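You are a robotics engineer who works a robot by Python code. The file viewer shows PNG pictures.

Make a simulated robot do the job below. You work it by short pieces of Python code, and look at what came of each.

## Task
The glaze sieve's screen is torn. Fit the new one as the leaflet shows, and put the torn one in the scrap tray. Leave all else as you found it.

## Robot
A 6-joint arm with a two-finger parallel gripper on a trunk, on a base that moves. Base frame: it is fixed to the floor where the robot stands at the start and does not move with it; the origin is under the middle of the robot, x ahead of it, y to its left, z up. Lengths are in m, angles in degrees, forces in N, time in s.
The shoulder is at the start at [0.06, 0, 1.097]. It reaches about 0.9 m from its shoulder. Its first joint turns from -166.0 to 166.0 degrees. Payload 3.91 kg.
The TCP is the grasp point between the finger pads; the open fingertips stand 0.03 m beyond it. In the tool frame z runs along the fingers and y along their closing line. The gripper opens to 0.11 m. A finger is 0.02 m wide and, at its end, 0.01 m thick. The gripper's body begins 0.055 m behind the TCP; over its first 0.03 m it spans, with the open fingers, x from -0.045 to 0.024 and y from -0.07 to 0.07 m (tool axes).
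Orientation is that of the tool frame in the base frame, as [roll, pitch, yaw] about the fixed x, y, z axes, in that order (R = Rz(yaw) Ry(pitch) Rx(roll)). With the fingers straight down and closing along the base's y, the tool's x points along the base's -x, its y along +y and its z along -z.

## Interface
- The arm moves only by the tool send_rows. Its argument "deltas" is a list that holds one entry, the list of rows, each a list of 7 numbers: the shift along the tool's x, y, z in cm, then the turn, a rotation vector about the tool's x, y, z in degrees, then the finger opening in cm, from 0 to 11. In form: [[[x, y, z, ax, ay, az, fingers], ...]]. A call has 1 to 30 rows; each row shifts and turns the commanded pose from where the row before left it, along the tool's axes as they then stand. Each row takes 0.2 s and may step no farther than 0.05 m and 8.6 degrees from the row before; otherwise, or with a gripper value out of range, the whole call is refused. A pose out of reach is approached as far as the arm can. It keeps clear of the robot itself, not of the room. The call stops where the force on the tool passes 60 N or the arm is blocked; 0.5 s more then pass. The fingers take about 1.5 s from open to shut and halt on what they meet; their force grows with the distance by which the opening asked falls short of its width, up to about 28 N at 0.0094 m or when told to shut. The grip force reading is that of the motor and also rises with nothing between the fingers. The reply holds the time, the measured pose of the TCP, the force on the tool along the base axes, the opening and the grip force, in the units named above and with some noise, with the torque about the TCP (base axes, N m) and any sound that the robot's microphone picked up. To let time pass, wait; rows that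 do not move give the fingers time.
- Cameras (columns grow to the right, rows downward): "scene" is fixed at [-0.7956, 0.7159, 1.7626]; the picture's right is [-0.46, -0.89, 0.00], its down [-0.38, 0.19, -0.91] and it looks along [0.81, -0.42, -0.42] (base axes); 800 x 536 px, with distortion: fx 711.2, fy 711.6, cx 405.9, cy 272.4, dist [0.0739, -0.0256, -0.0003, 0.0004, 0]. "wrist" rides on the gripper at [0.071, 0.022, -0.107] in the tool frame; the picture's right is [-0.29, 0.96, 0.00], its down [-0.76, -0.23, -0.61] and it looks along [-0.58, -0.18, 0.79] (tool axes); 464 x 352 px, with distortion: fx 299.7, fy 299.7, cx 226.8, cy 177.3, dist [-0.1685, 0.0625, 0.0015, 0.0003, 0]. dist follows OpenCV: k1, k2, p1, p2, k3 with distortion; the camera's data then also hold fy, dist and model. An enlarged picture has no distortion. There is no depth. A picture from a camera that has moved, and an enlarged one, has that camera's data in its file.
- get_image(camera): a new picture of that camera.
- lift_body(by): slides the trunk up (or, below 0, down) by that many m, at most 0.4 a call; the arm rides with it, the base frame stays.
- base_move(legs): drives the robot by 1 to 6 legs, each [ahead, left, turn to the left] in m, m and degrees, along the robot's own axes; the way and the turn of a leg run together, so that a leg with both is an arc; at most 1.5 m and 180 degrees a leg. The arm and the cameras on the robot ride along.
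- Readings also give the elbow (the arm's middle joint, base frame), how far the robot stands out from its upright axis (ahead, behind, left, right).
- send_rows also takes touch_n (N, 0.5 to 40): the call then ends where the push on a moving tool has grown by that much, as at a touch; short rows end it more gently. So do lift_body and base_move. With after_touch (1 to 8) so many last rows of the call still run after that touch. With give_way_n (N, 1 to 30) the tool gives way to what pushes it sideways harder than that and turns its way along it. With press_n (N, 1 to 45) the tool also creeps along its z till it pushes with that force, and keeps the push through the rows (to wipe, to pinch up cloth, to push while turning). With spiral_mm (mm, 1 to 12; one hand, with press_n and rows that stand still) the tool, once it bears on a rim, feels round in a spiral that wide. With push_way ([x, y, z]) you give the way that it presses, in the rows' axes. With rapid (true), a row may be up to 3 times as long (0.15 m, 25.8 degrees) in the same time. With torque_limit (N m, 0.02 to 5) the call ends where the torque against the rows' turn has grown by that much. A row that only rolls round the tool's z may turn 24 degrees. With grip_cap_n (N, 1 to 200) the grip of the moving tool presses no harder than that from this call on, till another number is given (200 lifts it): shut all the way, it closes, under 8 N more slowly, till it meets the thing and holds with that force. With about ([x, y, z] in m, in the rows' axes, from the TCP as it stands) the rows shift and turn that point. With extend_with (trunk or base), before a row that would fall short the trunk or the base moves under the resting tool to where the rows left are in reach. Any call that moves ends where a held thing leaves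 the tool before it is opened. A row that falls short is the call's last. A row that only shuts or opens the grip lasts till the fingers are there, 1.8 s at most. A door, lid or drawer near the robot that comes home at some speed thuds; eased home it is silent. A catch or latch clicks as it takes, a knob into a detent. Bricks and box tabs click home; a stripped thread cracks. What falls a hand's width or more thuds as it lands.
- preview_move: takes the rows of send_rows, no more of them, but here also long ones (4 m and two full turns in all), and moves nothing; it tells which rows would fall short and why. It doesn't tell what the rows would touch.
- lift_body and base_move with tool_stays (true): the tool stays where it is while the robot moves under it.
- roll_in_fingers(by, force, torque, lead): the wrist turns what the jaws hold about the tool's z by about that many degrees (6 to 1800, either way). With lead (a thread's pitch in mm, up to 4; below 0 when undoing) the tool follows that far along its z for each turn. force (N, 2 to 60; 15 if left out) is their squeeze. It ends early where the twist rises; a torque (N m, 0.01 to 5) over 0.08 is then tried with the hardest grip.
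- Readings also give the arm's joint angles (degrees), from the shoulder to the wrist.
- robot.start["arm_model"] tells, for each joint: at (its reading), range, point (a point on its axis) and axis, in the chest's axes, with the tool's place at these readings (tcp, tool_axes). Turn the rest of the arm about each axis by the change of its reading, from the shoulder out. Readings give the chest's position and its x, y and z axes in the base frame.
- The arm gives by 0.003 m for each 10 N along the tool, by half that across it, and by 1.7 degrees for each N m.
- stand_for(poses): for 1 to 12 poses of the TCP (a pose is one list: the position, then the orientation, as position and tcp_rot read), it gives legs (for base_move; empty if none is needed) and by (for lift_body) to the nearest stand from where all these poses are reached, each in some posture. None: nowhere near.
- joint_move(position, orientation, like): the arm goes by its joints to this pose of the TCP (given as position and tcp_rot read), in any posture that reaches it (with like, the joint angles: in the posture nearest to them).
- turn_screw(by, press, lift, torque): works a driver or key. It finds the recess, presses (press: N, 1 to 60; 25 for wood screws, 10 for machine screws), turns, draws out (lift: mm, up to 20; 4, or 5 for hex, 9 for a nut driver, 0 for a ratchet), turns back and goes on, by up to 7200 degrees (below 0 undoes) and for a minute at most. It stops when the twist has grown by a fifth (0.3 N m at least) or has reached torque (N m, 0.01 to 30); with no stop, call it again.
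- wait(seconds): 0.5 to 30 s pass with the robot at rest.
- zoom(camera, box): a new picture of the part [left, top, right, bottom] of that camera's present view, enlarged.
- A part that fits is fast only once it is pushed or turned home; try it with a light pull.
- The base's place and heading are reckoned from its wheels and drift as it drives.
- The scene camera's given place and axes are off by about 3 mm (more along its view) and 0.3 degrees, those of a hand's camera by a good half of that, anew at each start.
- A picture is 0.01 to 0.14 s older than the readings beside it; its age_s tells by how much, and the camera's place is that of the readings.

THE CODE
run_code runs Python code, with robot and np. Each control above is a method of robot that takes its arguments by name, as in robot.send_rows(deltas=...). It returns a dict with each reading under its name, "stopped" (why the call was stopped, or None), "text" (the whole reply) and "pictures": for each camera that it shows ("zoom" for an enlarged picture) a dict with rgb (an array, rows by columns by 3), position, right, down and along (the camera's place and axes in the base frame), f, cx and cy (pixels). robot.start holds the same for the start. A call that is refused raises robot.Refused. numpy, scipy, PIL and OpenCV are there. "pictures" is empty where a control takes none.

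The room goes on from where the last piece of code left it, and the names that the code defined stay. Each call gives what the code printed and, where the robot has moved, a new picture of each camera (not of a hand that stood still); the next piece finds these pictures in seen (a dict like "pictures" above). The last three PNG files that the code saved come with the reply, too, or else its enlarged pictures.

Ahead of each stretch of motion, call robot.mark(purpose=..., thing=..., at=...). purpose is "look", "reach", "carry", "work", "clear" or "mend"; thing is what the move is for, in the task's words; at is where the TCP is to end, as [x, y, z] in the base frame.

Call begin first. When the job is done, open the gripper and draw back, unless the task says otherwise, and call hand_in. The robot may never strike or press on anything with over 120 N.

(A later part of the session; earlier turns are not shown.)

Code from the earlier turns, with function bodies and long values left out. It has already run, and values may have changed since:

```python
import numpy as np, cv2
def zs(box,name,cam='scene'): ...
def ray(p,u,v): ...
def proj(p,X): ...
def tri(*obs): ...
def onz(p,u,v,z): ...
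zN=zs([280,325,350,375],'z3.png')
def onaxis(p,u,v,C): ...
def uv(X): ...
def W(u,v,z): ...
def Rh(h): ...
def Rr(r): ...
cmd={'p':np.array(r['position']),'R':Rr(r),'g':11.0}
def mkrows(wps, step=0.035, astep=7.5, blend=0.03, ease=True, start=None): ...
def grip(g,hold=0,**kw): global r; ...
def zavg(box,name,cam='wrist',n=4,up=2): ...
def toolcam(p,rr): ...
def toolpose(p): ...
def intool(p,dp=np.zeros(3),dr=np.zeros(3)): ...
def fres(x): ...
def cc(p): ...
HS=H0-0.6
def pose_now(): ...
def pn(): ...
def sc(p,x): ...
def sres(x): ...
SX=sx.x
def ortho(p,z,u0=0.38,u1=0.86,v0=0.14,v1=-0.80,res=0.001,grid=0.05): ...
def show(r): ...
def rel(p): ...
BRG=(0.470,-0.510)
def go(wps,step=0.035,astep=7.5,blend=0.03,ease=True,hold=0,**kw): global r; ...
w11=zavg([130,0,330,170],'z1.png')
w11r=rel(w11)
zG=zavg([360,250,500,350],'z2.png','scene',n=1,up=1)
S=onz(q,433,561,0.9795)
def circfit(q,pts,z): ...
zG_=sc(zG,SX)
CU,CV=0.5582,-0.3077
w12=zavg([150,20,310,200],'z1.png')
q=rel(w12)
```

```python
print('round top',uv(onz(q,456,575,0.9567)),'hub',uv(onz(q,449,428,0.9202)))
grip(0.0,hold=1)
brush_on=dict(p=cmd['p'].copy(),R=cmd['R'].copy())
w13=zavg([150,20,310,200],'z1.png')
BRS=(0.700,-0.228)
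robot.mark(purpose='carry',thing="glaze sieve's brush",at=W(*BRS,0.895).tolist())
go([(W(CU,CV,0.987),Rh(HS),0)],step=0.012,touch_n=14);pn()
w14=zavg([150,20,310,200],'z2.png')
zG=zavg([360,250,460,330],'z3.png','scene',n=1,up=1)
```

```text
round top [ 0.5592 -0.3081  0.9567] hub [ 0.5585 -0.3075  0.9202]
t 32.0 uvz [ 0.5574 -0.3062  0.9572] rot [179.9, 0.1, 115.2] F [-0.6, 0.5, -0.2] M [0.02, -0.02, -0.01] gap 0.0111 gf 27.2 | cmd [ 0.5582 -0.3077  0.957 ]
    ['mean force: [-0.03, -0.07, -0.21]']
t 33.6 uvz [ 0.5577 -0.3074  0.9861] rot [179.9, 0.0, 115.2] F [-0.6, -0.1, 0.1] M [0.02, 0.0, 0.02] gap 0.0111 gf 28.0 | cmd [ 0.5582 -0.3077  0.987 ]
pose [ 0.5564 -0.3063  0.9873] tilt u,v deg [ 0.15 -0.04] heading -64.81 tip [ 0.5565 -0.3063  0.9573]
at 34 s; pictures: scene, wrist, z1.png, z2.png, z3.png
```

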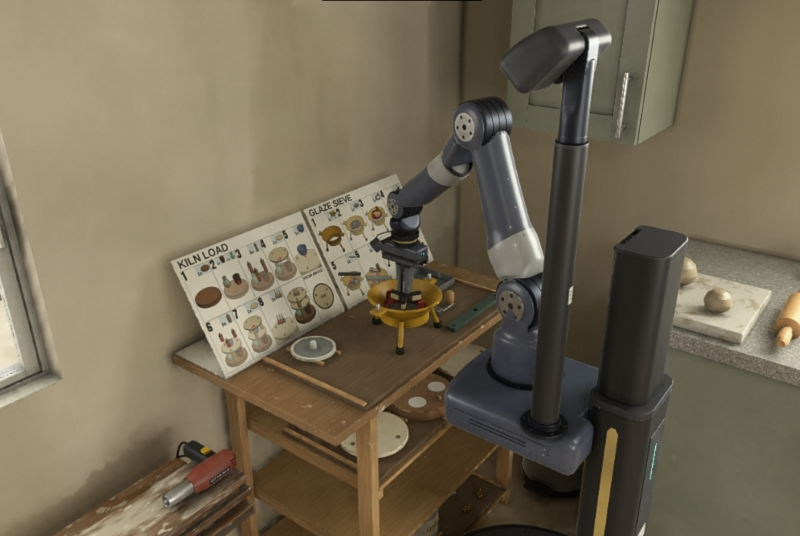

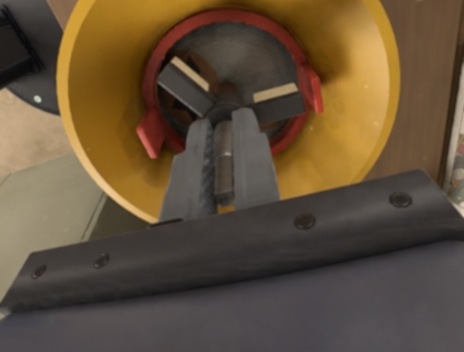

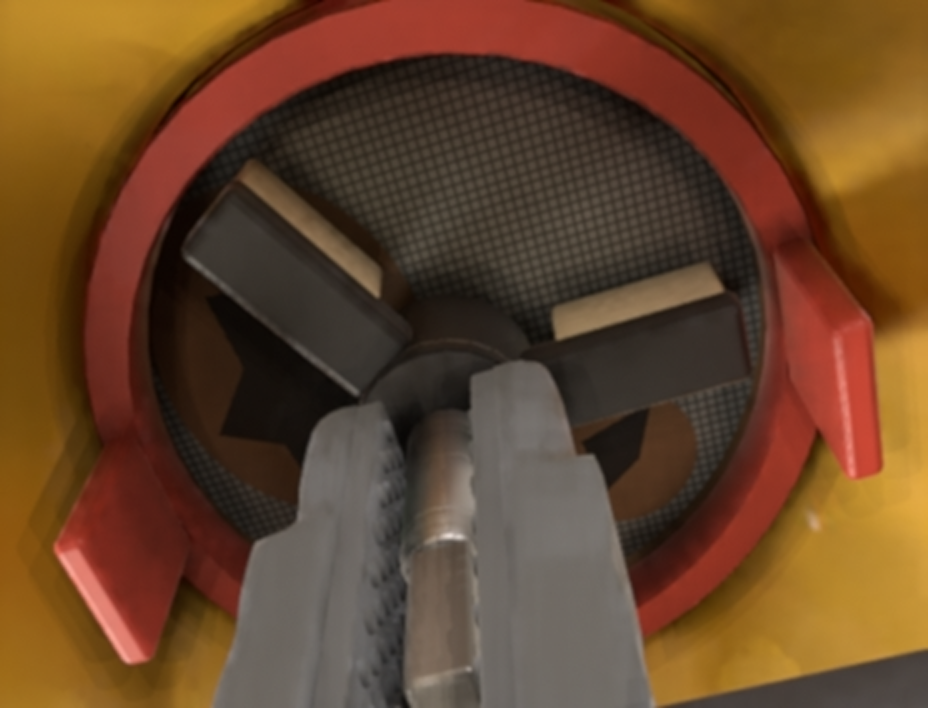

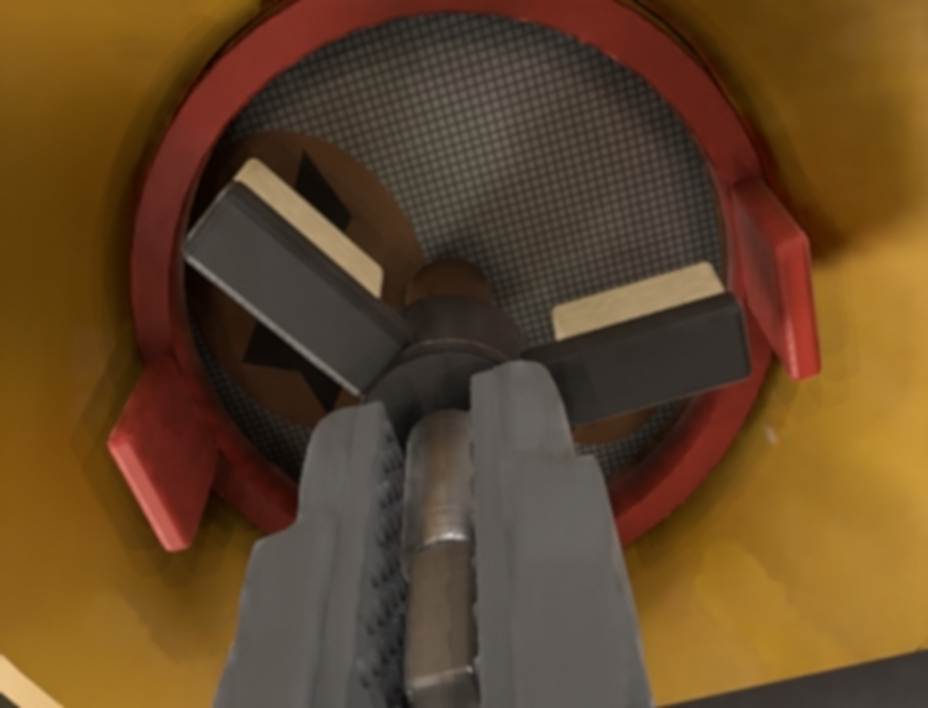

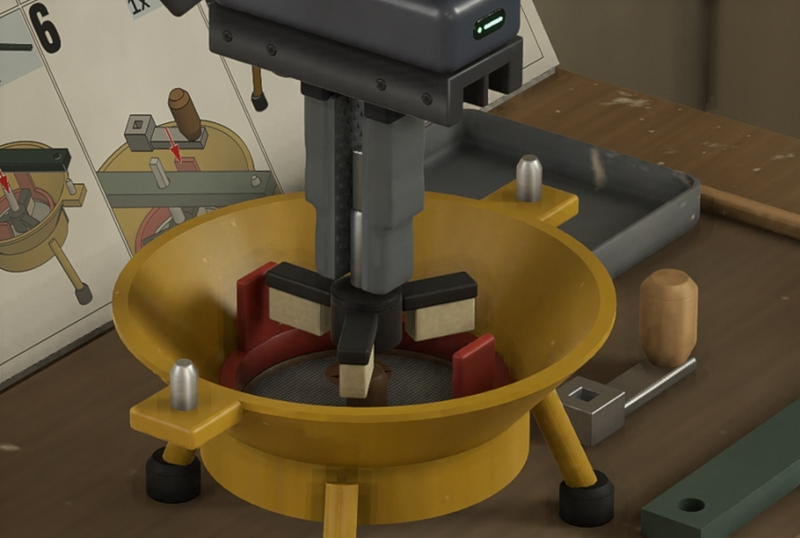

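```python
BRS=(0.700,-0.435)
robot.mark(purpose='carry',thing="glaze sieve's brush",at=W(*BRS,0.892).tolist())
go([(W(CU,CV,1.035),Rh(HS),0),(W(*BRS,1.035),Rh(HS),0),(W(*BRS,0.905),Rh(HS),0)],blend=0.035,step=0.03)
go([(W(*BRS,0.882),Rh(HS),0)],step=0.003,ease=False,touch_n=3);pn()
w15=zavg([150,20,310,200],'z1.png')
zG=zavg([380,230,480,320],'z2.png','scene',n=1,up=1)
```

```text
t 36.9 uvz [ 0.7019 -0.434   0.9051] rot [-180.0, -0.1, 115.3] F [-0.5, 0.0, -1.5] M [0.0, 0.0, 0.02] gap 0.0111 gf 28.8 | cmd [ 0.7   -0.435  0.905]
t 38.6 uvz [ 0.7003 -0.4344  0.8917] rot [-180.0, -0.1, 115.3] F [0.0, 0.6, 0.6] M [-0.02, -0.02, 0.03] gap 0.0111 gf 28.0 | cmd [ 0.7    -0.435   0.8919]
    ["stopped in row 6: the force on the tool changed by as much as was asked; the commanded pose now lies on the row's line, as far along as the tool got"]
pose [ 0.6984 -0.4346  0.8921] tilt u,v deg [0.   0.02] heading -64.8 tip [ 0.6984 -0.4346  0.8621]
at 39 s; pictures: scene, wrist, z1.png, z2.png
```

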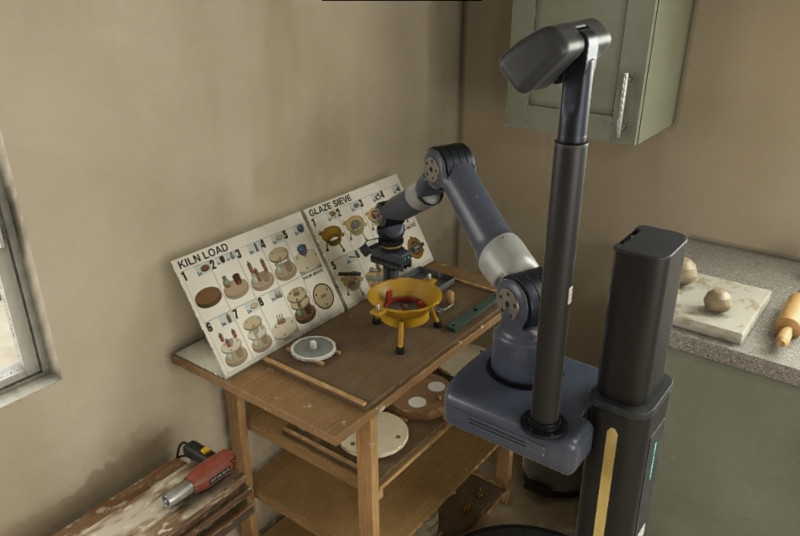

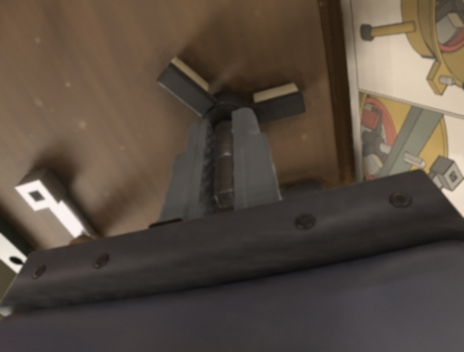

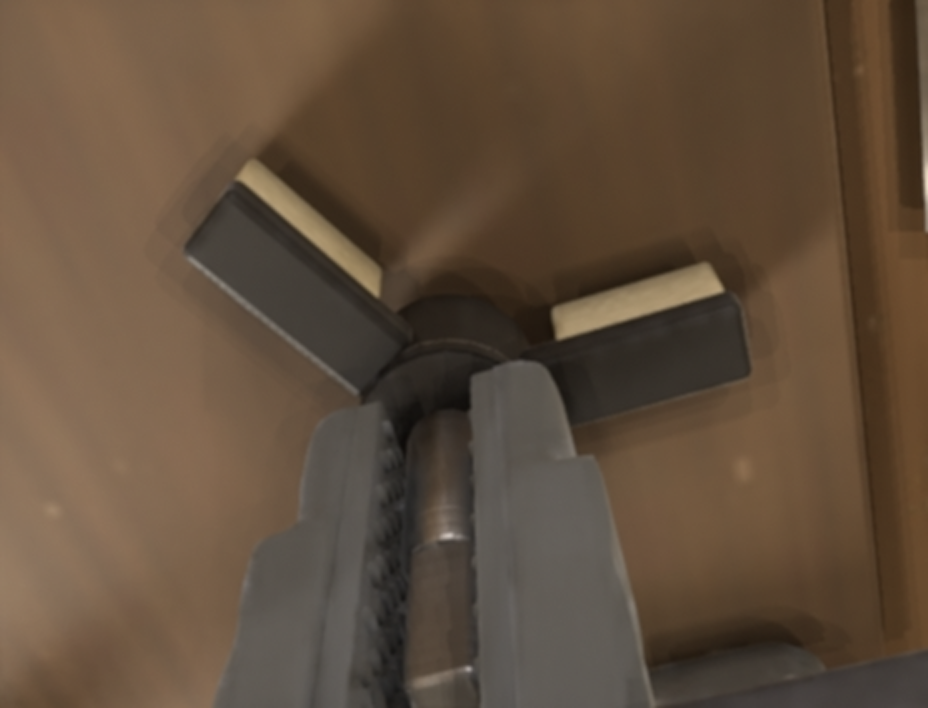

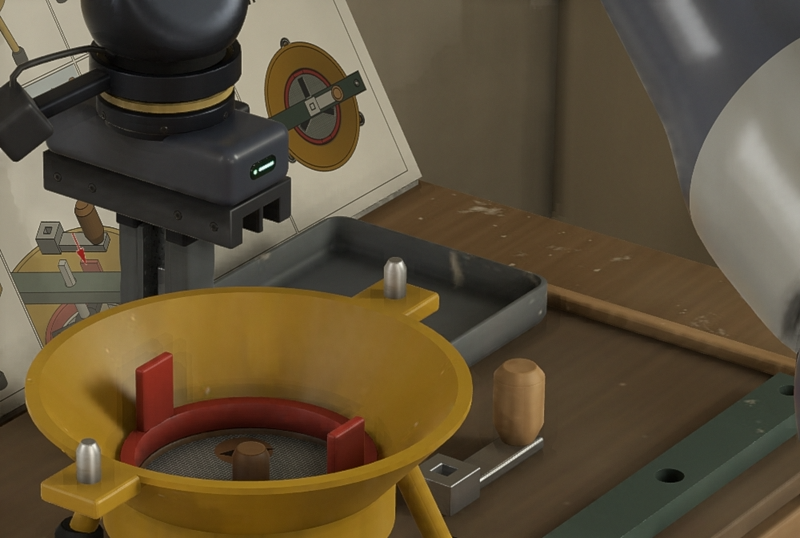

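```python
brush_park=dict(p=cmd['p'].copy(),R=cmd['R'].copy())
robot.mark(purpose='clear',thing="glaze sieve's brush",at=W(*BRS,0.97).tolist())
grip(2.6)
TAB=(CU+0.0515,CV-0.0008)
robot.mark(purpose='reach',thing="glaze sieve's ring",at=W(*TAB,0.957).tolist())
go([(W(*BRS,1.012),Rh(HS),2.6),(W(*TAB,1.012),Rh(HS),1.6),(W(*TAB,0.984),Rh(HS),1.5)],blend=0.04);pn()
w16=zavg([60,0,300,190],'z1.png');w16r=rel(w16)
w17=zavg([190,85,270,145],'z2.png');w17r=rel(w17)
zG=zavg([365,260,445,325],'z3.png','scene',n=1,up=1)
```

```text
t 39.2 uvz [ 0.7003 -0.4346  0.8925] rot [-180.0, -0.1, 115.3] F [0.5, -0.5, 0.2] M [-0.04, -0.01, 0.01] gap 0.026 gf 0.2 | cmd [ 0.7    -0.435   0.8919]
    ['mean force: [-0.33, 0.08, -0.08]']
t 41.8 uvz [ 0.6085 -0.3062  0.9819] rot [-179.9, 0.1, 115.1] F [-0.4, 0.5, -0.1] M [0.02, 0.0, 0.01] gap 0.0153 gf 0.0 | cmd [ 0.6097 -0.3085  0.984 ]
pose [ 0.6069 -0.3065  0.9824] tilt u,v deg [ 0.04 -0.26] heading -64.84 tip [ 0.6069 -0.3067  0.9524]
at 42 s; pictures: scene, wrist, z1.png, z2.png, z3.png
```

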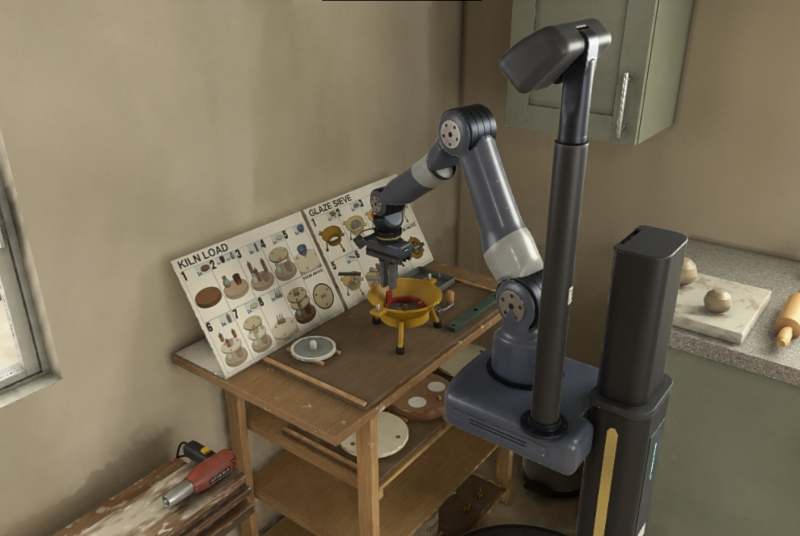

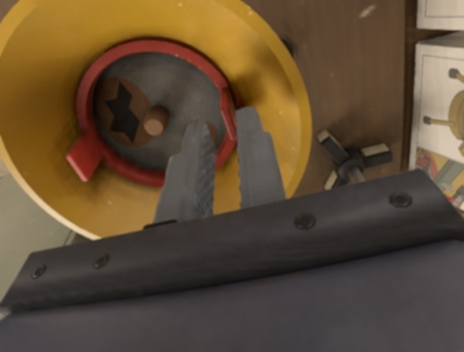

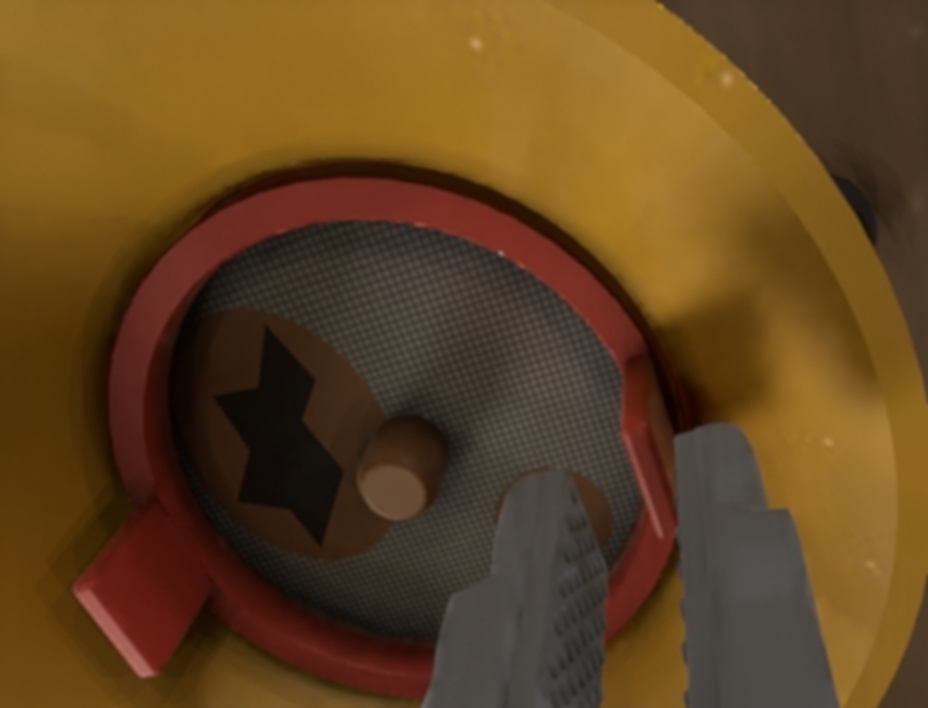

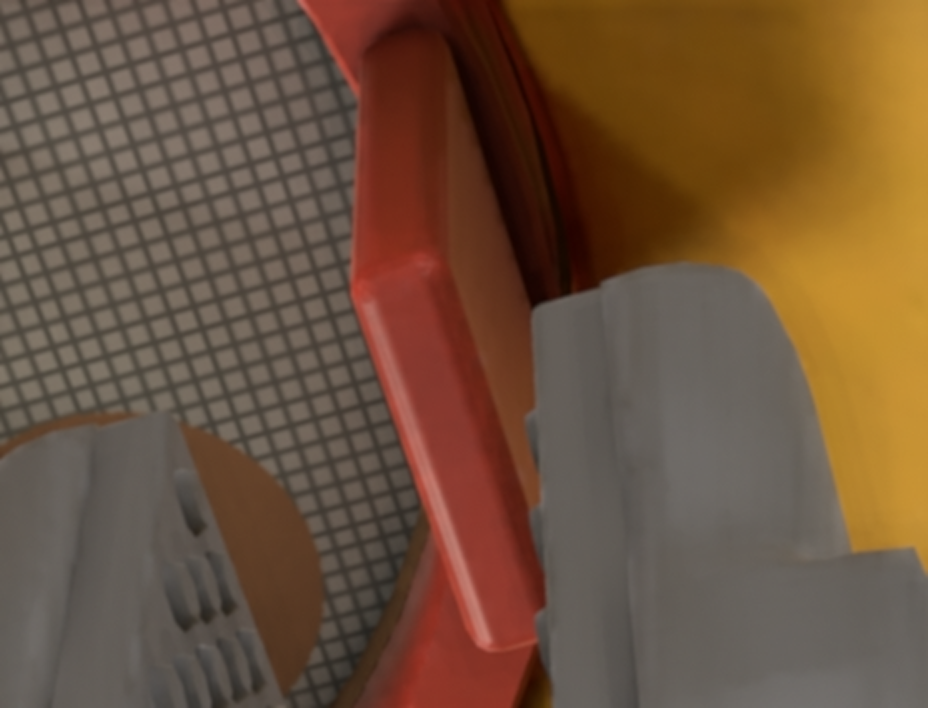

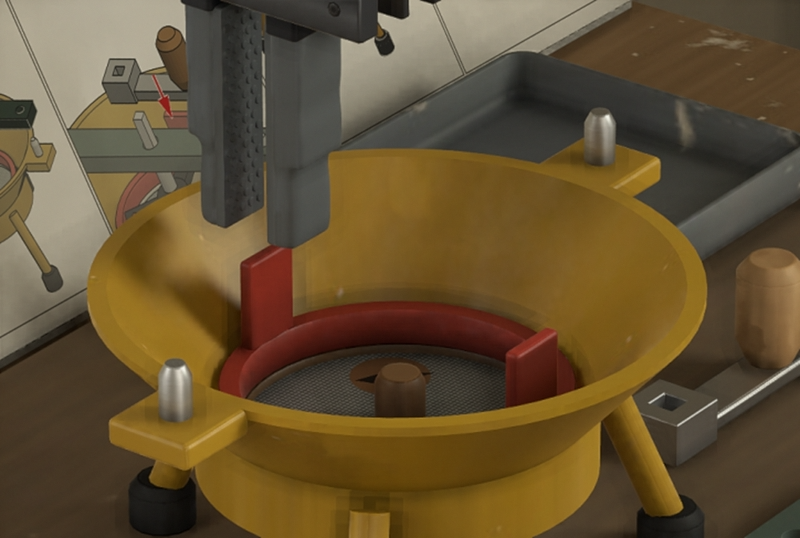

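```python
zG_=sc(zG,SX)
for z in (0.940,0.942,0.944):
    T=[uv(onz(w17r,a,b,z)) for a,b in [(352,285),(440,258),(548,636),(476,657)]]
    print(z,np.round(T,4).tolist(),np.mean(T,0))
    T=[uv(onz(w16r,a,b,z)) for a,b in [(73,592),(90,582),(160,671),(141,679)]]
    print('  near',np.round(T,4).tolist(),np.mean(T,0))
X=onz(w17r,396,270,0.942);print('tab base',uv(onaxis(w17r,405,30,X)))
for z in (0.908,0.912,0.916):
    print(z,'ring outer',circfit(w16r,[(355,177),(110,400),(200,222),(560,252),(400,695),(270,650),(640,585),(130,490)],z),'bore',circfit(w16r,[(340,160),(240,185),(480,185),(600,265),(665,345)],z))
print('boss top',uv(onz(w16r,394,491,0.914)),tri((w16r,394,491),(zG_,400,371)))
print('rim inner',circfit(w16r,[(560,10),(750,148),(860,310),(898,480),(880,640)],0.944))
```

```text
0.94 [[0.6088, -0.3012, 0.94], [0.6133, -0.3012, 0.94], [0.6124, -0.3225, 0.94], [0.6085, -0.3225, 0.94]] [ 0.6108 -0.3119  0.94  ]
  near [[0.5053, -0.301, 0.94], [0.5095, -0.3001, 0.94], [0.5098, -0.3212, 0.94], [0.5052, -0.3218, 0.94]] [ 0.5075 -0.311   0.94  ]
0.942 [[0.6092, -0.3004, 0.942], [0.6135, -0.3003, 0.942], [0.6127, -0.3213, 0.942], [0.6088, -0.3214, 0.942]] [ 0.611  -0.3109  0.942 ]
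  near [[0.507, -0.3002, 0.942], [0.5111, -0.2993, 0.942], [0.5114, -0.3201, 0.942], [0.5069, -0.3207, 0.942]] [ 0.5091 -0.3101  0.942 ]
0.944 [[0.6095, -0.2995, 0.944], [0.6138, -0.2995, 0.944], [0.6129, -0.3202, 0.944], [0.6092, -0.3203, 0.944]] [ 0.6113 -0.3099  0.944 ]
  near [[0.5086, -0.2993, 0.944], [0.5128, -0.2984, 0.944], [0.513, -0.319, 0.944], [0.5086, -0.3196, 0.944]] [ 0.5108 -0.3091  0.944 ]
tab base [ 0.6116 -0.3004  0.911 ]
0.908 ring outer (array([ 0.5578, -0.3112]), np.float64(0.05548639034392254), np.float64(0.0009609803664687583)) bore (array([ 0.5587, -0.3121]), np.float64(0.058759251290374216), np.float64(0.0004025720684742995))
0.912 ring outer (array([ 0.5595, -0.3096]), np.float64(0.054280116056301), np.float64(0.0009400886505038022)) bore (array([ 0.5603, -0.3105]), np.float64(0.05748182499624339), np.float64(0.0003938201505305494))
0.916 ring outer (array([ 0.5611, -0.308 ]), np.float64(0.05307384176868143), np.float64(0.0009191969345373682)) bore (array([ 0.562 , -0.3089]), np.float64(0.05620439870212031), np.float64(0.00038506823259416845))
boss top [ 0.5582 -0.3109  0.914 ] (array([ 0.6381, -0.0354,  0.9146]), [7.158685818202631e-05, 7.158685818218725e-05])
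rim inner (array([ 0.5603, -0.3122]), np.float64(0.0900467026743287), np.float64(0.0005357838690754901))
at 42 s; pictures: none, as the robot has not moved
```

```python
TAB=(0.6110,-0.3105)
go([(W(*TAB,0.9555),Rh(HS),1.15)],step=0.012,touch_n=4);pn()
w18=zavg([190,95,270,175],'z1.png');w18r=rel(w18)
w19=zavg([50,10,290,200],'z2.png');w19r=rel(w19)
```

```text
t 43.4 uvz [ 0.6111 -0.3083  0.9555] rot [-179.8, 0.1, 115.1] F [-0.8, 1.1, -0.8] M [-0.03, 0.0, -0.01] gap 0.0115 gf 0.1 | cmd [ 0.611  -0.3105  0.9555]
pose [ 0.6089 -0.3105  0.9557] tilt u,v deg [-0.15 -0.36] heading -64.81 tip [ 0.6088 -0.3107  0.9257]
at 43 s; pictures: scene, wrist, z1.png, z2.png
```

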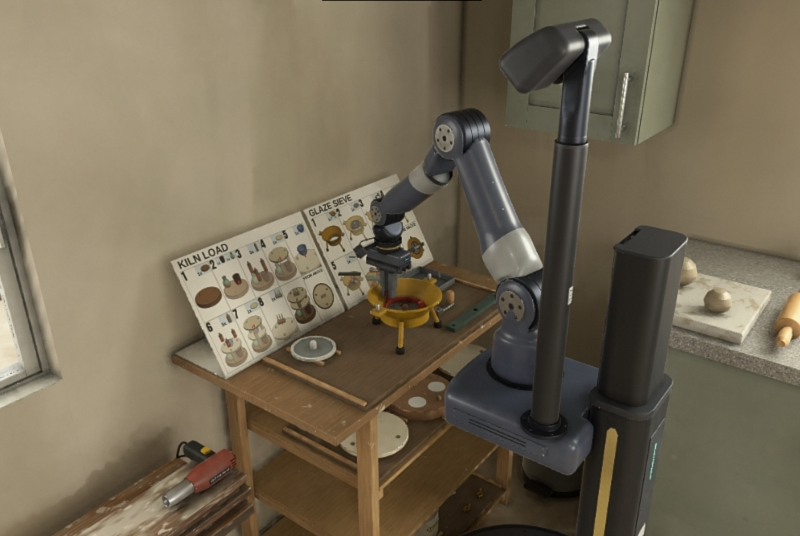

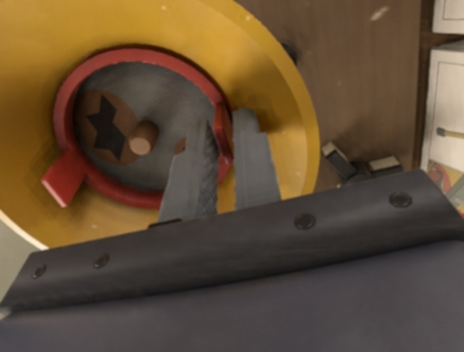

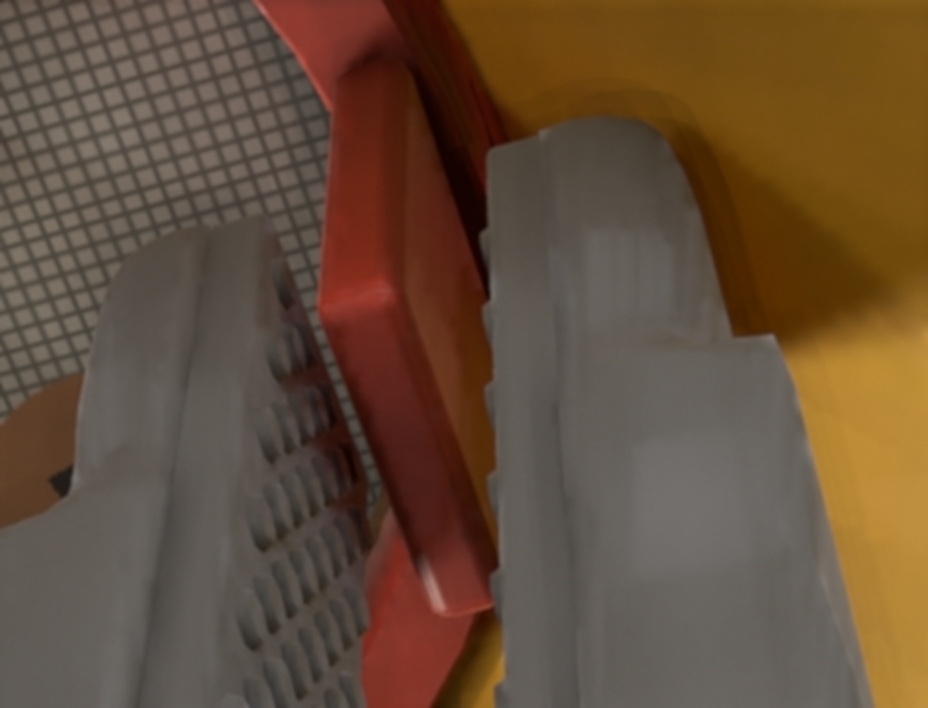

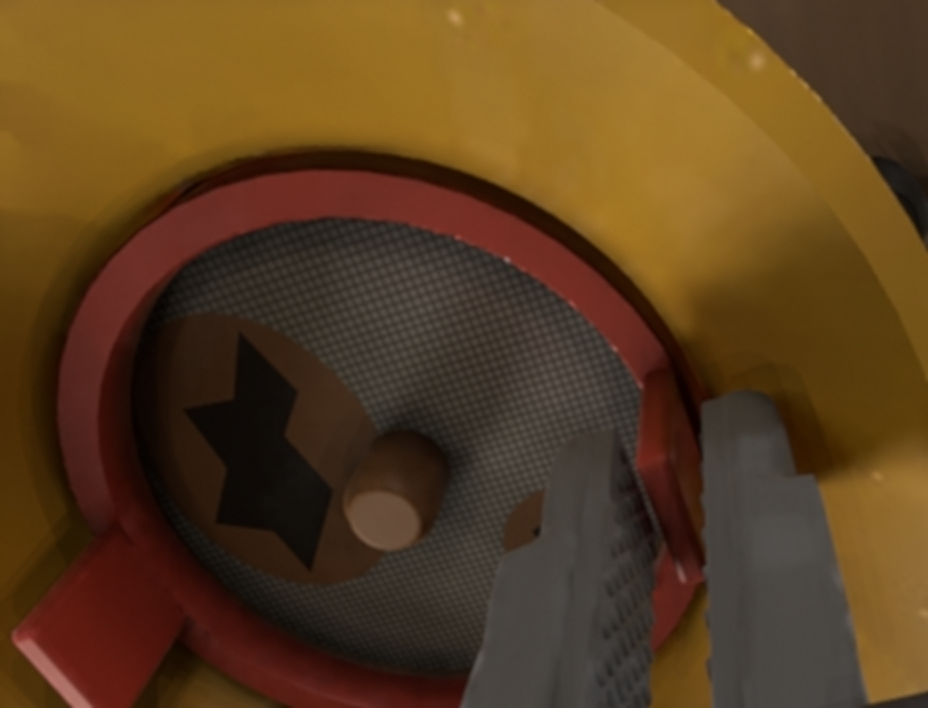

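```python
T=[uv(onz(w18r,a,b,0.942)) for a,b in [(319,318),(402,296),(436,618)]];print(np.round(T,4).tolist())
off=(T[0][0]+T[1][0])/2-TAB[0];print(off)
assert abs(off)<0.0012
grip(0.0,hold=1)
ring_on=dict(p=cmd['p'].copy(),R=cmd['R'].copy())
w20=zavg([50,10,290,200],'z1.png')
RNG=(0.575,-0.105)
robot.mark(purpose='carry',thing="glaze sieve's ring",at=W(*RNG,0.885).tolist())
go([(W(*TAB,0.9755),Rh(HS),0)],step=0.005,touch_n=12);pn()
w21=zavg([50,10,290,200],'z2.png')
zG=zavg([365,260,445,325],'z3.png','scene',n=1,up=1)
```

```text
[[0.6087, -0.2996, 0.942], [0.6132, -0.2997, 0.942], [0.6087, -0.3197, 0.942]]
-8.179740830893678e-05
t 44.1 uvz [ 0.6105 -0.3075  0.9541] rot [-179.8, 0.1, 115.2] F [-1.2, -0.6, -0.5] M [-0.01, -0.03, 0.06] gap 0.004 gf 28.1 | cmd [ 0.611  -0.3105  0.9555]
    ['mean force: [-0.74, -0.43, 0.04]']
t 45.8 uvz [ 0.6107 -0.3089  0.9743] rot [-179.9, 0.1, 115.3] F [-0.6, 0.4, -0.4] M [0.03, -0.05, 0.0] gap 0.004 gf 28.0 | cmd [ 0.611  -0.3105  0.9755]
    ['heard: pop']
pose [ 0.6117 -0.3097  0.9751] tilt u,v deg [-0.11 -0.28] heading -64.75 tip [ 0.6116 -0.3098  0.9451]
at 46 s; pictures: scene, wrist, z1.png, z2.png, z3.png
```

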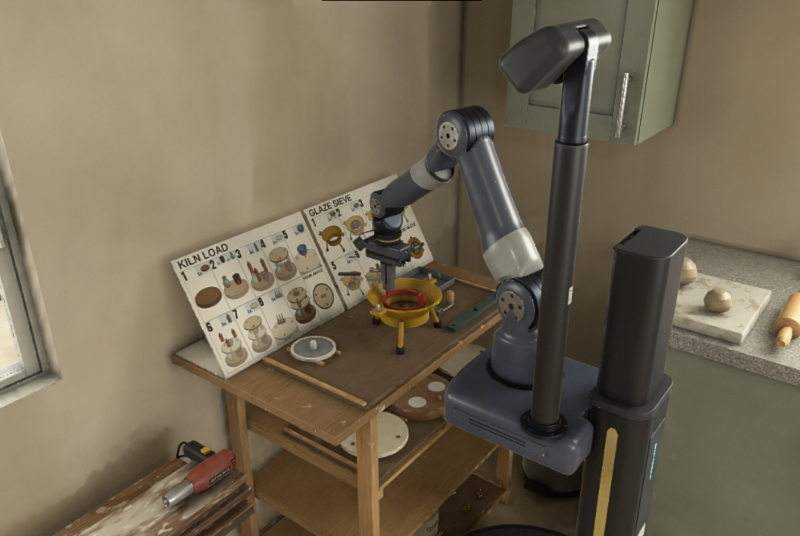

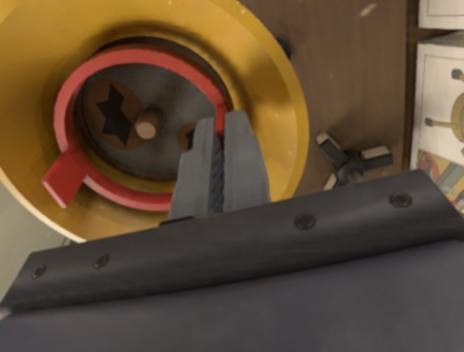

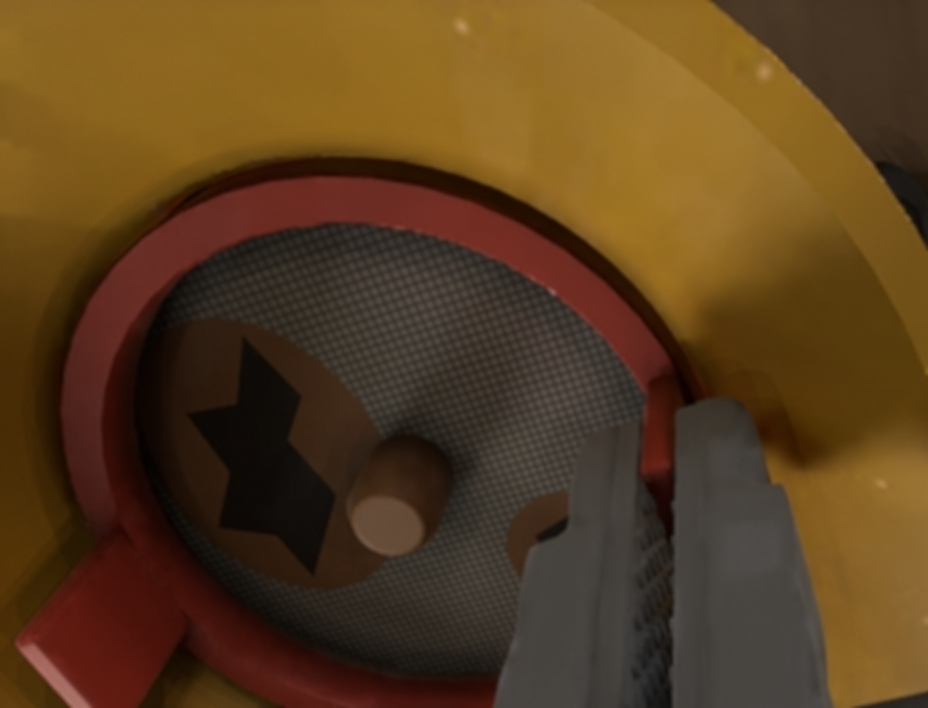

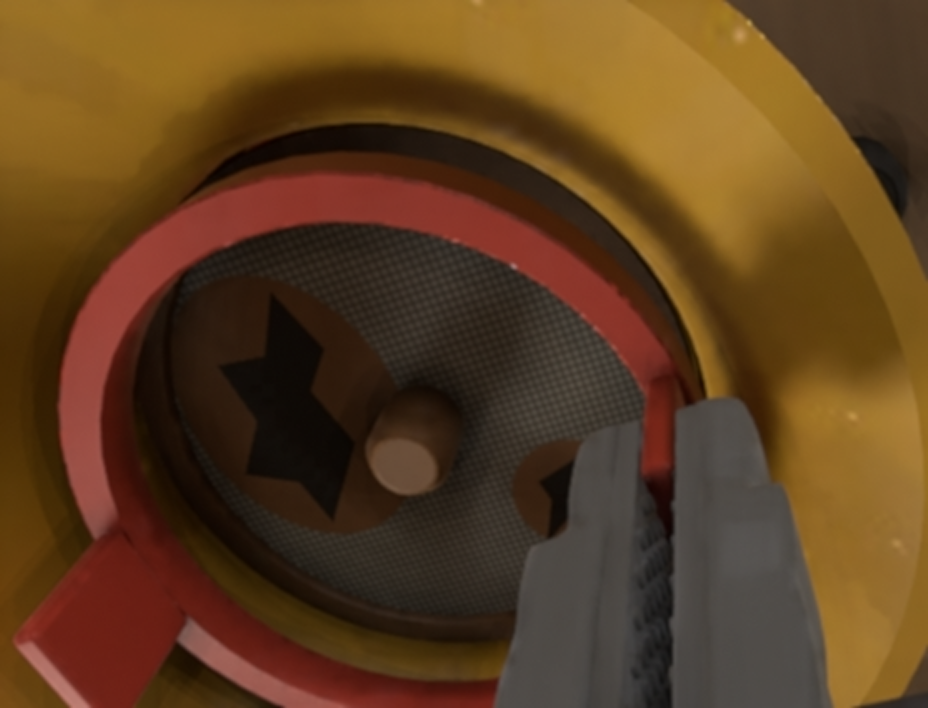

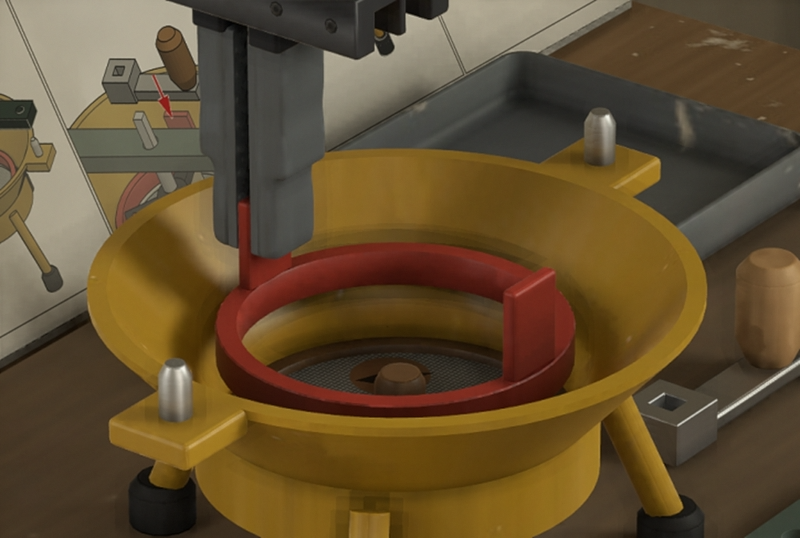

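```python
RNG=(0.578,-0.100)
robot.mark(purpose='carry',thing="glaze sieve's ring",at=W(*RNG,0.886).tolist())
go([(W(*TAB,1.04),Rh(HS),0),(W(*RNG,1.04),Rh(HS),0),(W(*RNG,0.898),Rh(HS),0)],blend=0.03,step=0.03)
go([(W(*RNG,0.878),Rh(HS),0)],step=0.003,ease=False,touch_n=2.5);pn()
w22=zavg([50,10,290,200],'z1.png')
zG=zavg([280,290,400,400],'z2.png','scene',n=1,up=1)
```

```text
t 49.2 uvz [ 0.5786 -0.0999  0.898 ] rot [-179.9, 0.2, 115.3] F [0.4, -0.3, 0.6] M [0.05, -0.03, -0.01] gap 0.004 gf 27.9 | cmd [ 0.578 -0.1    0.898]
t 50.9 uvz [ 0.5781 -0.099   0.8875] rot [-179.9, 0.2, 115.3] F [0.2, 0.4, -0.5] M [-0.01, -0.03, 0.0] gap 0.004 gf 28.0 | cmd [ 0.578  -0.1     0.8875]
    ["stopped in row 6: the force on the tool changed by as much as was asked; the commanded pose now lies on the row's line, as far along as the tool got"]
pose [ 0.5775 -0.0983  0.8876] tilt u,v deg [-0.11 -0.34] heading -64.83 tip [ 0.5774 -0.0984  0.8576]
at 51 s; pictures: scene, wrist, z1.png, z2.png
```

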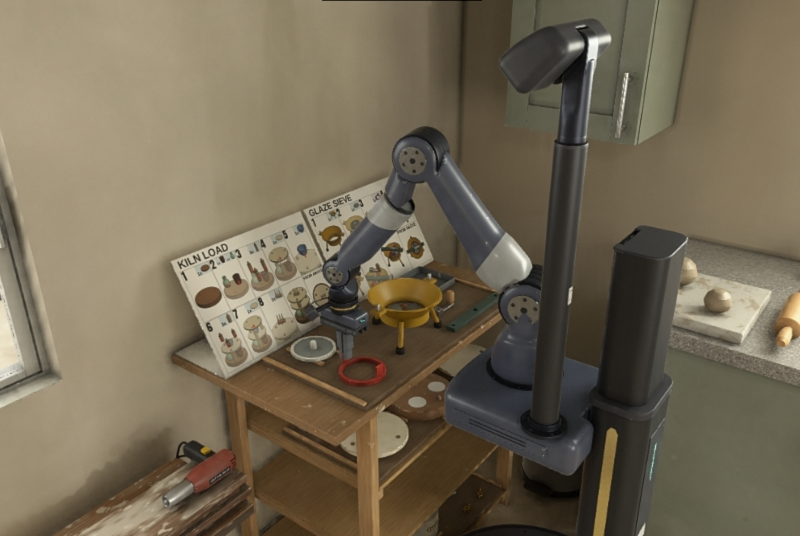

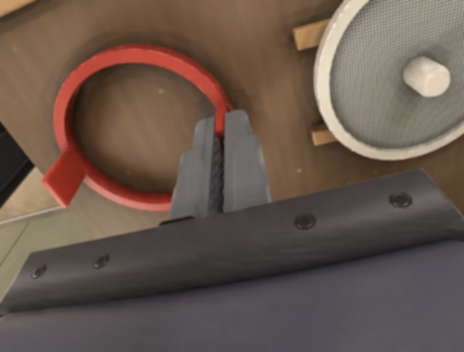

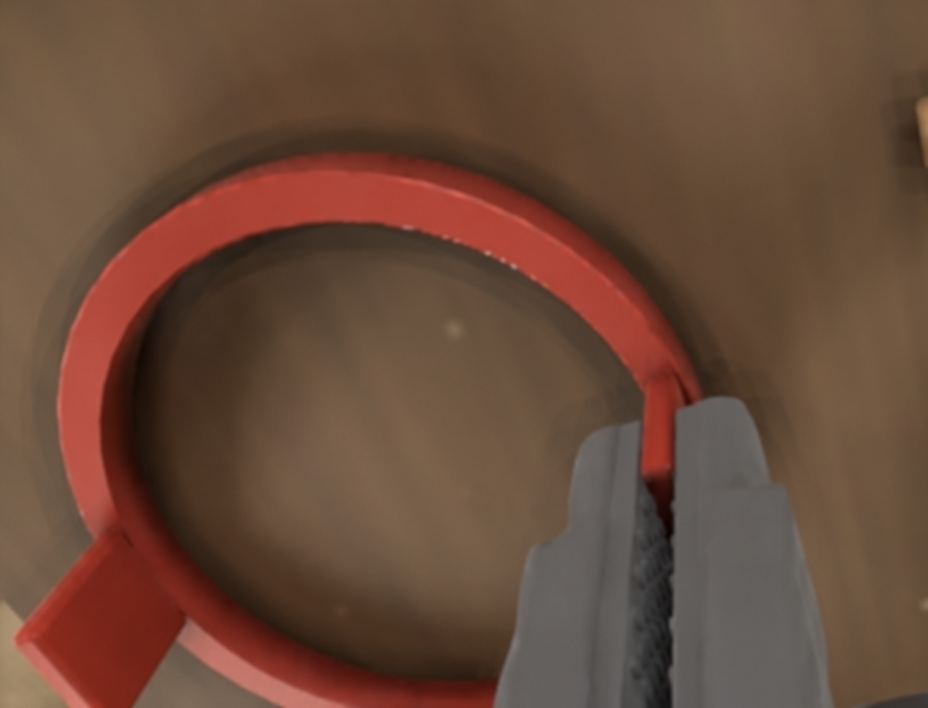

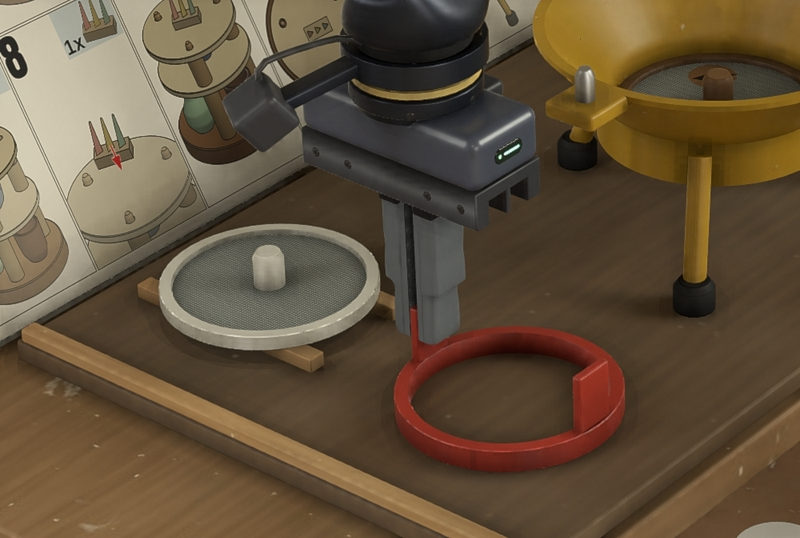

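```python
ring_park=dict(p=cmd['p'].copy(),R=cmd['R'].copy())
wN1=zavg([300,0,464,170],'z3.png');wN1c=cc(wN1);wN1r=rel(wN1)
robot.mark(purpose='clear',thing="glaze sieve's ring",at=W(*RNG,0.95).tolist())
grip(1.6)
CU,CV=0.559,-0.3085
robot.mark(purpose='reach',thing="torn screen",at=W(CU,CV,0.927).tolist())
go([(W(*RNG,1.022),Rh(HS),1.8),(W(CU,CV,1.022),Rh(HS),3.2),(W(CU,CV,0.957),Rh(HS),3.2)],blend=0.04);pn()
w23=zavg([110,10,350,200],'z1.png');w23r=rel(w23)
w24=zavg([190,85,270,145],'z2.png');w24r=rel(w24)
```

```text
t 51.4 uvz [ 0.5796 -0.0983  0.8857] rot [-179.9, 0.2, 115.3] F [-0.3, -0.8, -0.2] M [0.02, -0.01, 0.0] gap 0.0157 gf 0.0 | cmd [ 0.578  -0.1     0.8875]
    ['mean force: [-0.17, -0.02, -0.14]']
t 54.5 uvz [ 0.5585 -0.3069  0.9551] rot [-180.0, -0.3, 115.2] F [-0.2, -0.3, -0.2] M [0.01, 0.0, 0.03] gap 0.0313 gf 0.0 | cmd [ 0.559  -0.3085  0.957 ]
pose [ 0.5582 -0.3072  0.9553] tilt u,v deg [0.01 0.19] heading -64.79 tip [ 0.5582 -0.3071  0.9253]
at 54 s; pictures: scene, wrist, z3.png, z1.png, z2.png
```

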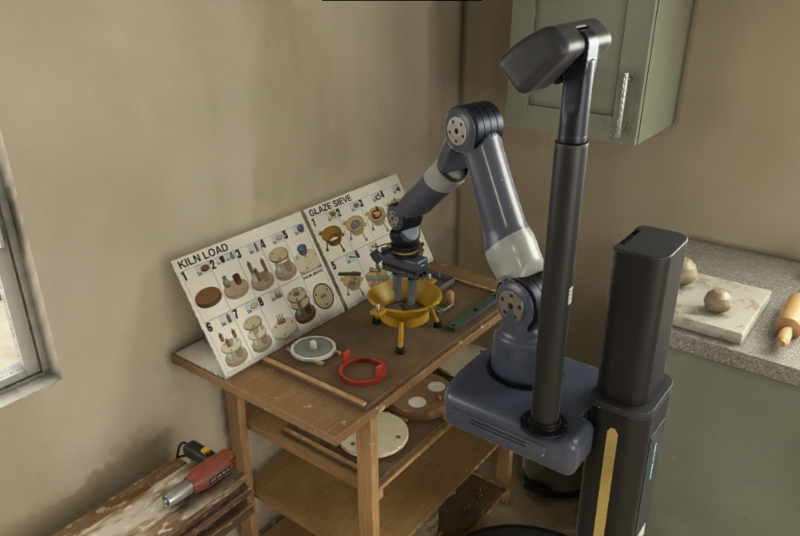

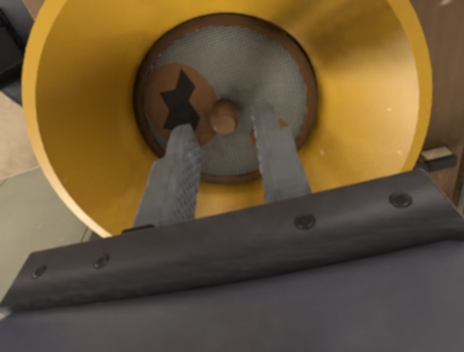

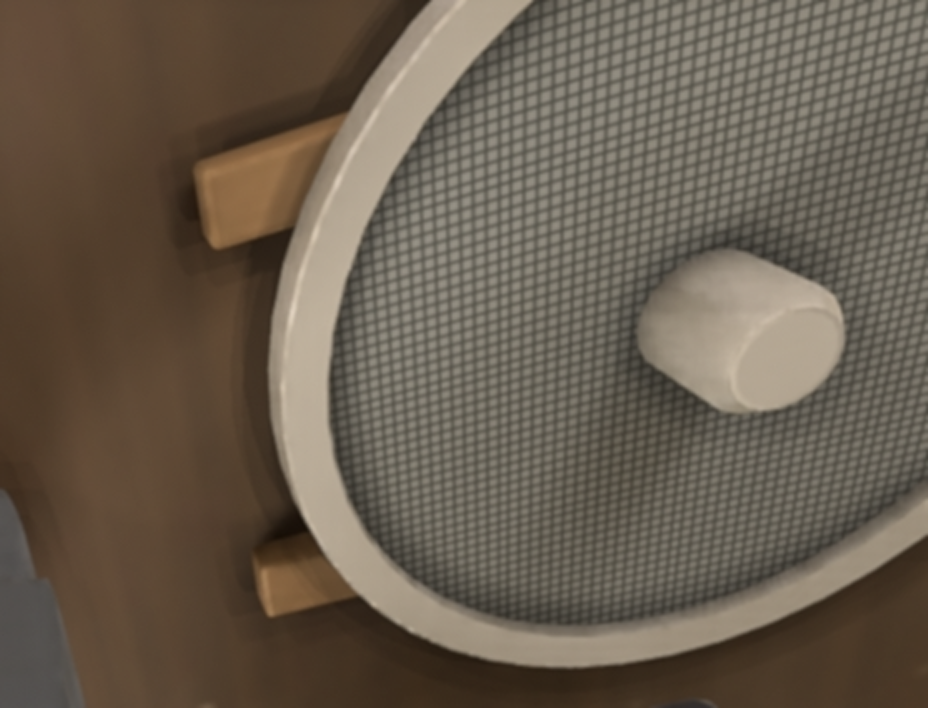

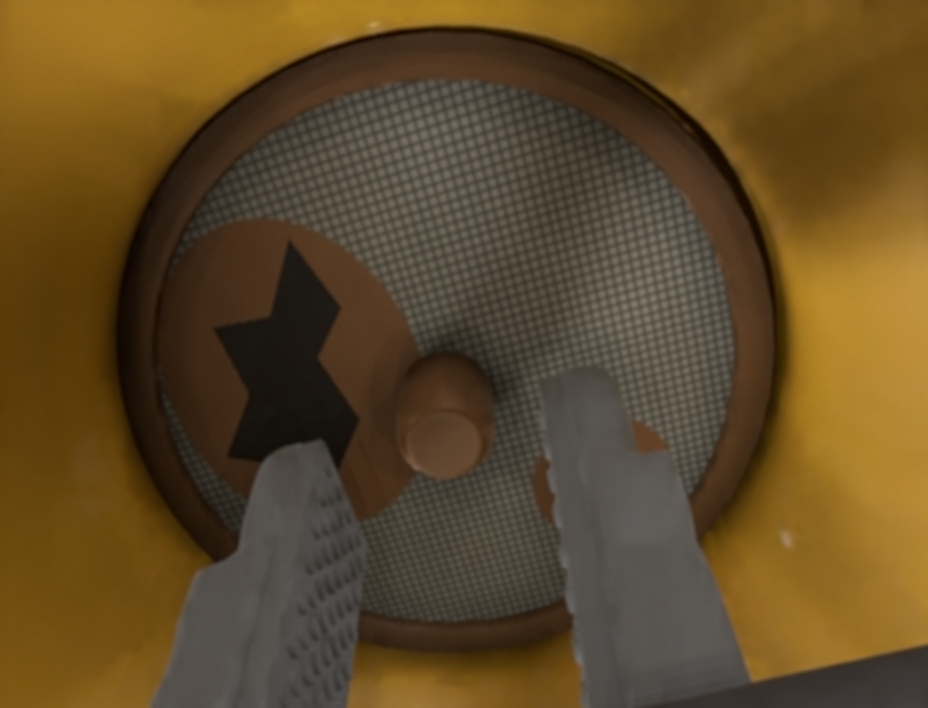

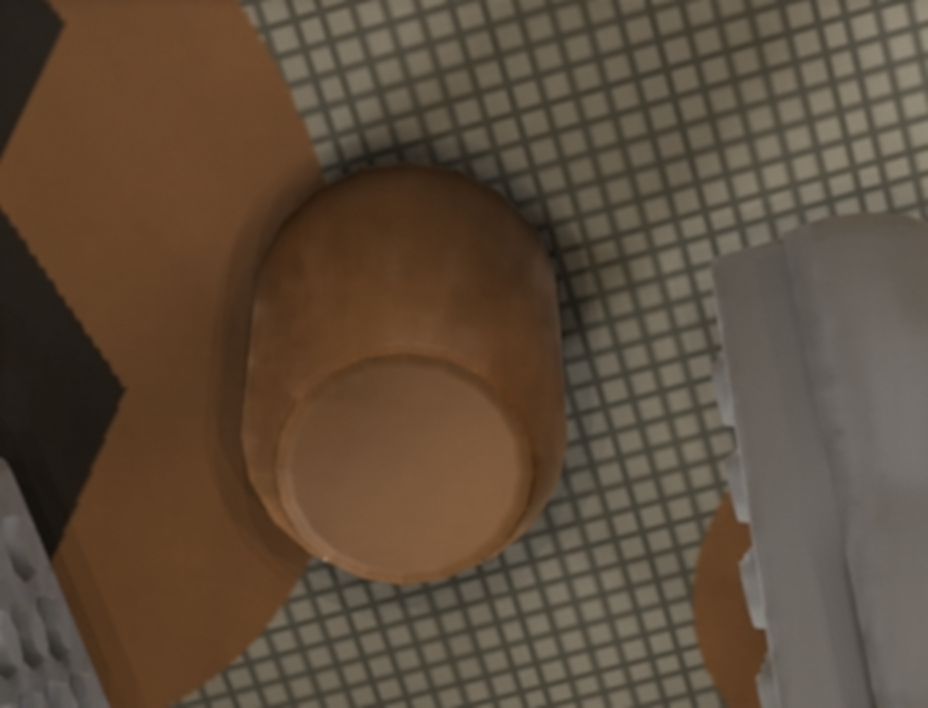

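```python
zN_=sc(zN,SX)
NB,e=tri((wN1c,787,358),(zN_,378,177));print('new boss top',uv(NB),e)
print('boss base',uv(onaxis(zN_,381,244,NB)),'chamfer',uv(onaxis(zN_,379,191,NB)))
for z in (0.844,0.846,0.848,0.85):
    print(z,'outer top',circfit(zN_,[(400,115),(140,255),(623,222),(340,366),(200,332),(540,318),(230,152),(560,152)],z)[:2],circfit(wN1c,[(445,0),(315,230),(283,420),(350,585),(570,668),(800,610),(925,540)],z)[:2])
print('rim bottom',uv(onaxis(zN_,340,392,onz(zN_,340,366,0.846))))
print('boss dia',np.linalg.norm(onaxis(zN_,346,240,NB)-onaxis(zN_,417,240,NB)))
for z in (0.913,0.915,0.917):
    print(z,'boss top',uv(onz(w24r,405,467,z)))
for z in (0.898,0.900,0.902,0.904):
    print(z,'inner',circfit(w23r,[(440,79),(157,350),(735,370),(440,621),(240,157),(650,157),(710,480),(210,510)],z),'outer',circfit(w23r,[(440,30),(121,330),(772,330),(440,650),(220,113),(680,130),(735,500),(190,530)],z))
```

```text
new boss top [ 0.6854 -0.0997  0.8621] [0.0004899531064103667, 0.0004899531064105825]
boss base [ 0.686  -0.0992  0.8443] chamfer [ 0.6858 -0.0994  0.8584]
0.844 outer top (array([ 0.689 , -0.1017]), np.float64(0.05527070717630879)) (array([ 0.6868, -0.1004]), np.float64(0.05746121341621473))
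0.846 outer top (array([ 0.6866, -0.0994]), np.float64(0.05515039411058469)) (array([ 0.6856, -0.0994]), np.float64(0.056700570927044294))
0.848 outer top (array([ 0.6842, -0.097 ]), np.float64(0.05503008104485871)) (array([ 0.6845, -0.0984]), np.float64(0.055939928437873716))
0.85 outer top (array([ 0.6818, -0.0946]), np.float64(0.054909767979144444)) (array([ 0.6834, -0.0974]), np.float64(0.055179285948702854))
rim bottom [ 0.6553 -0.0526  0.8392]
boss dia 0.016288667428208094
0.913 boss top [ 0.5576 -0.3111  0.913 ]
0.915 boss top [ 0.558  -0.3102  0.915 ]
0.917 boss top [ 0.5583 -0.3092  0.917 ]
0.898 inner (array([ 0.5583, -0.31  ]), np.float64(0.04951254426413286), np.float64(0.0010543114936598583)) outer (array([ 0.5582, -0.3106]), np.float64(0.05578335162061534), np.float64(0.0009444341356487779))
0.9 inner (array([ 0.5586, -0.3091]), np.float64(0.04891955344151046), np.float64(0.001041684450369583)) outer (array([ 0.5585, -0.3097]), np.float64(0.055115257987821166), np.float64(0.0009331230470533622))
0.902 inner (array([ 0.5589, -0.3083]), np.float64(0.048326562618892385), np.float64(0.0010290574070751651)) outer (array([ 0.5588, -0.3088]), np.float64(0.054447164355035), np.float64(0.000921811958449946))
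0.904 inner (array([ 0.5592, -0.3074]), np.float64(0.04773357179626864), np.float64(0.0010164303637865205)) outer (array([ 0.559 , -0.3079]), np.float64(0.05377907072224966), np.float64(0.0009105008698465158))
at 54 s; pictures: none, as the robot has not moved
```

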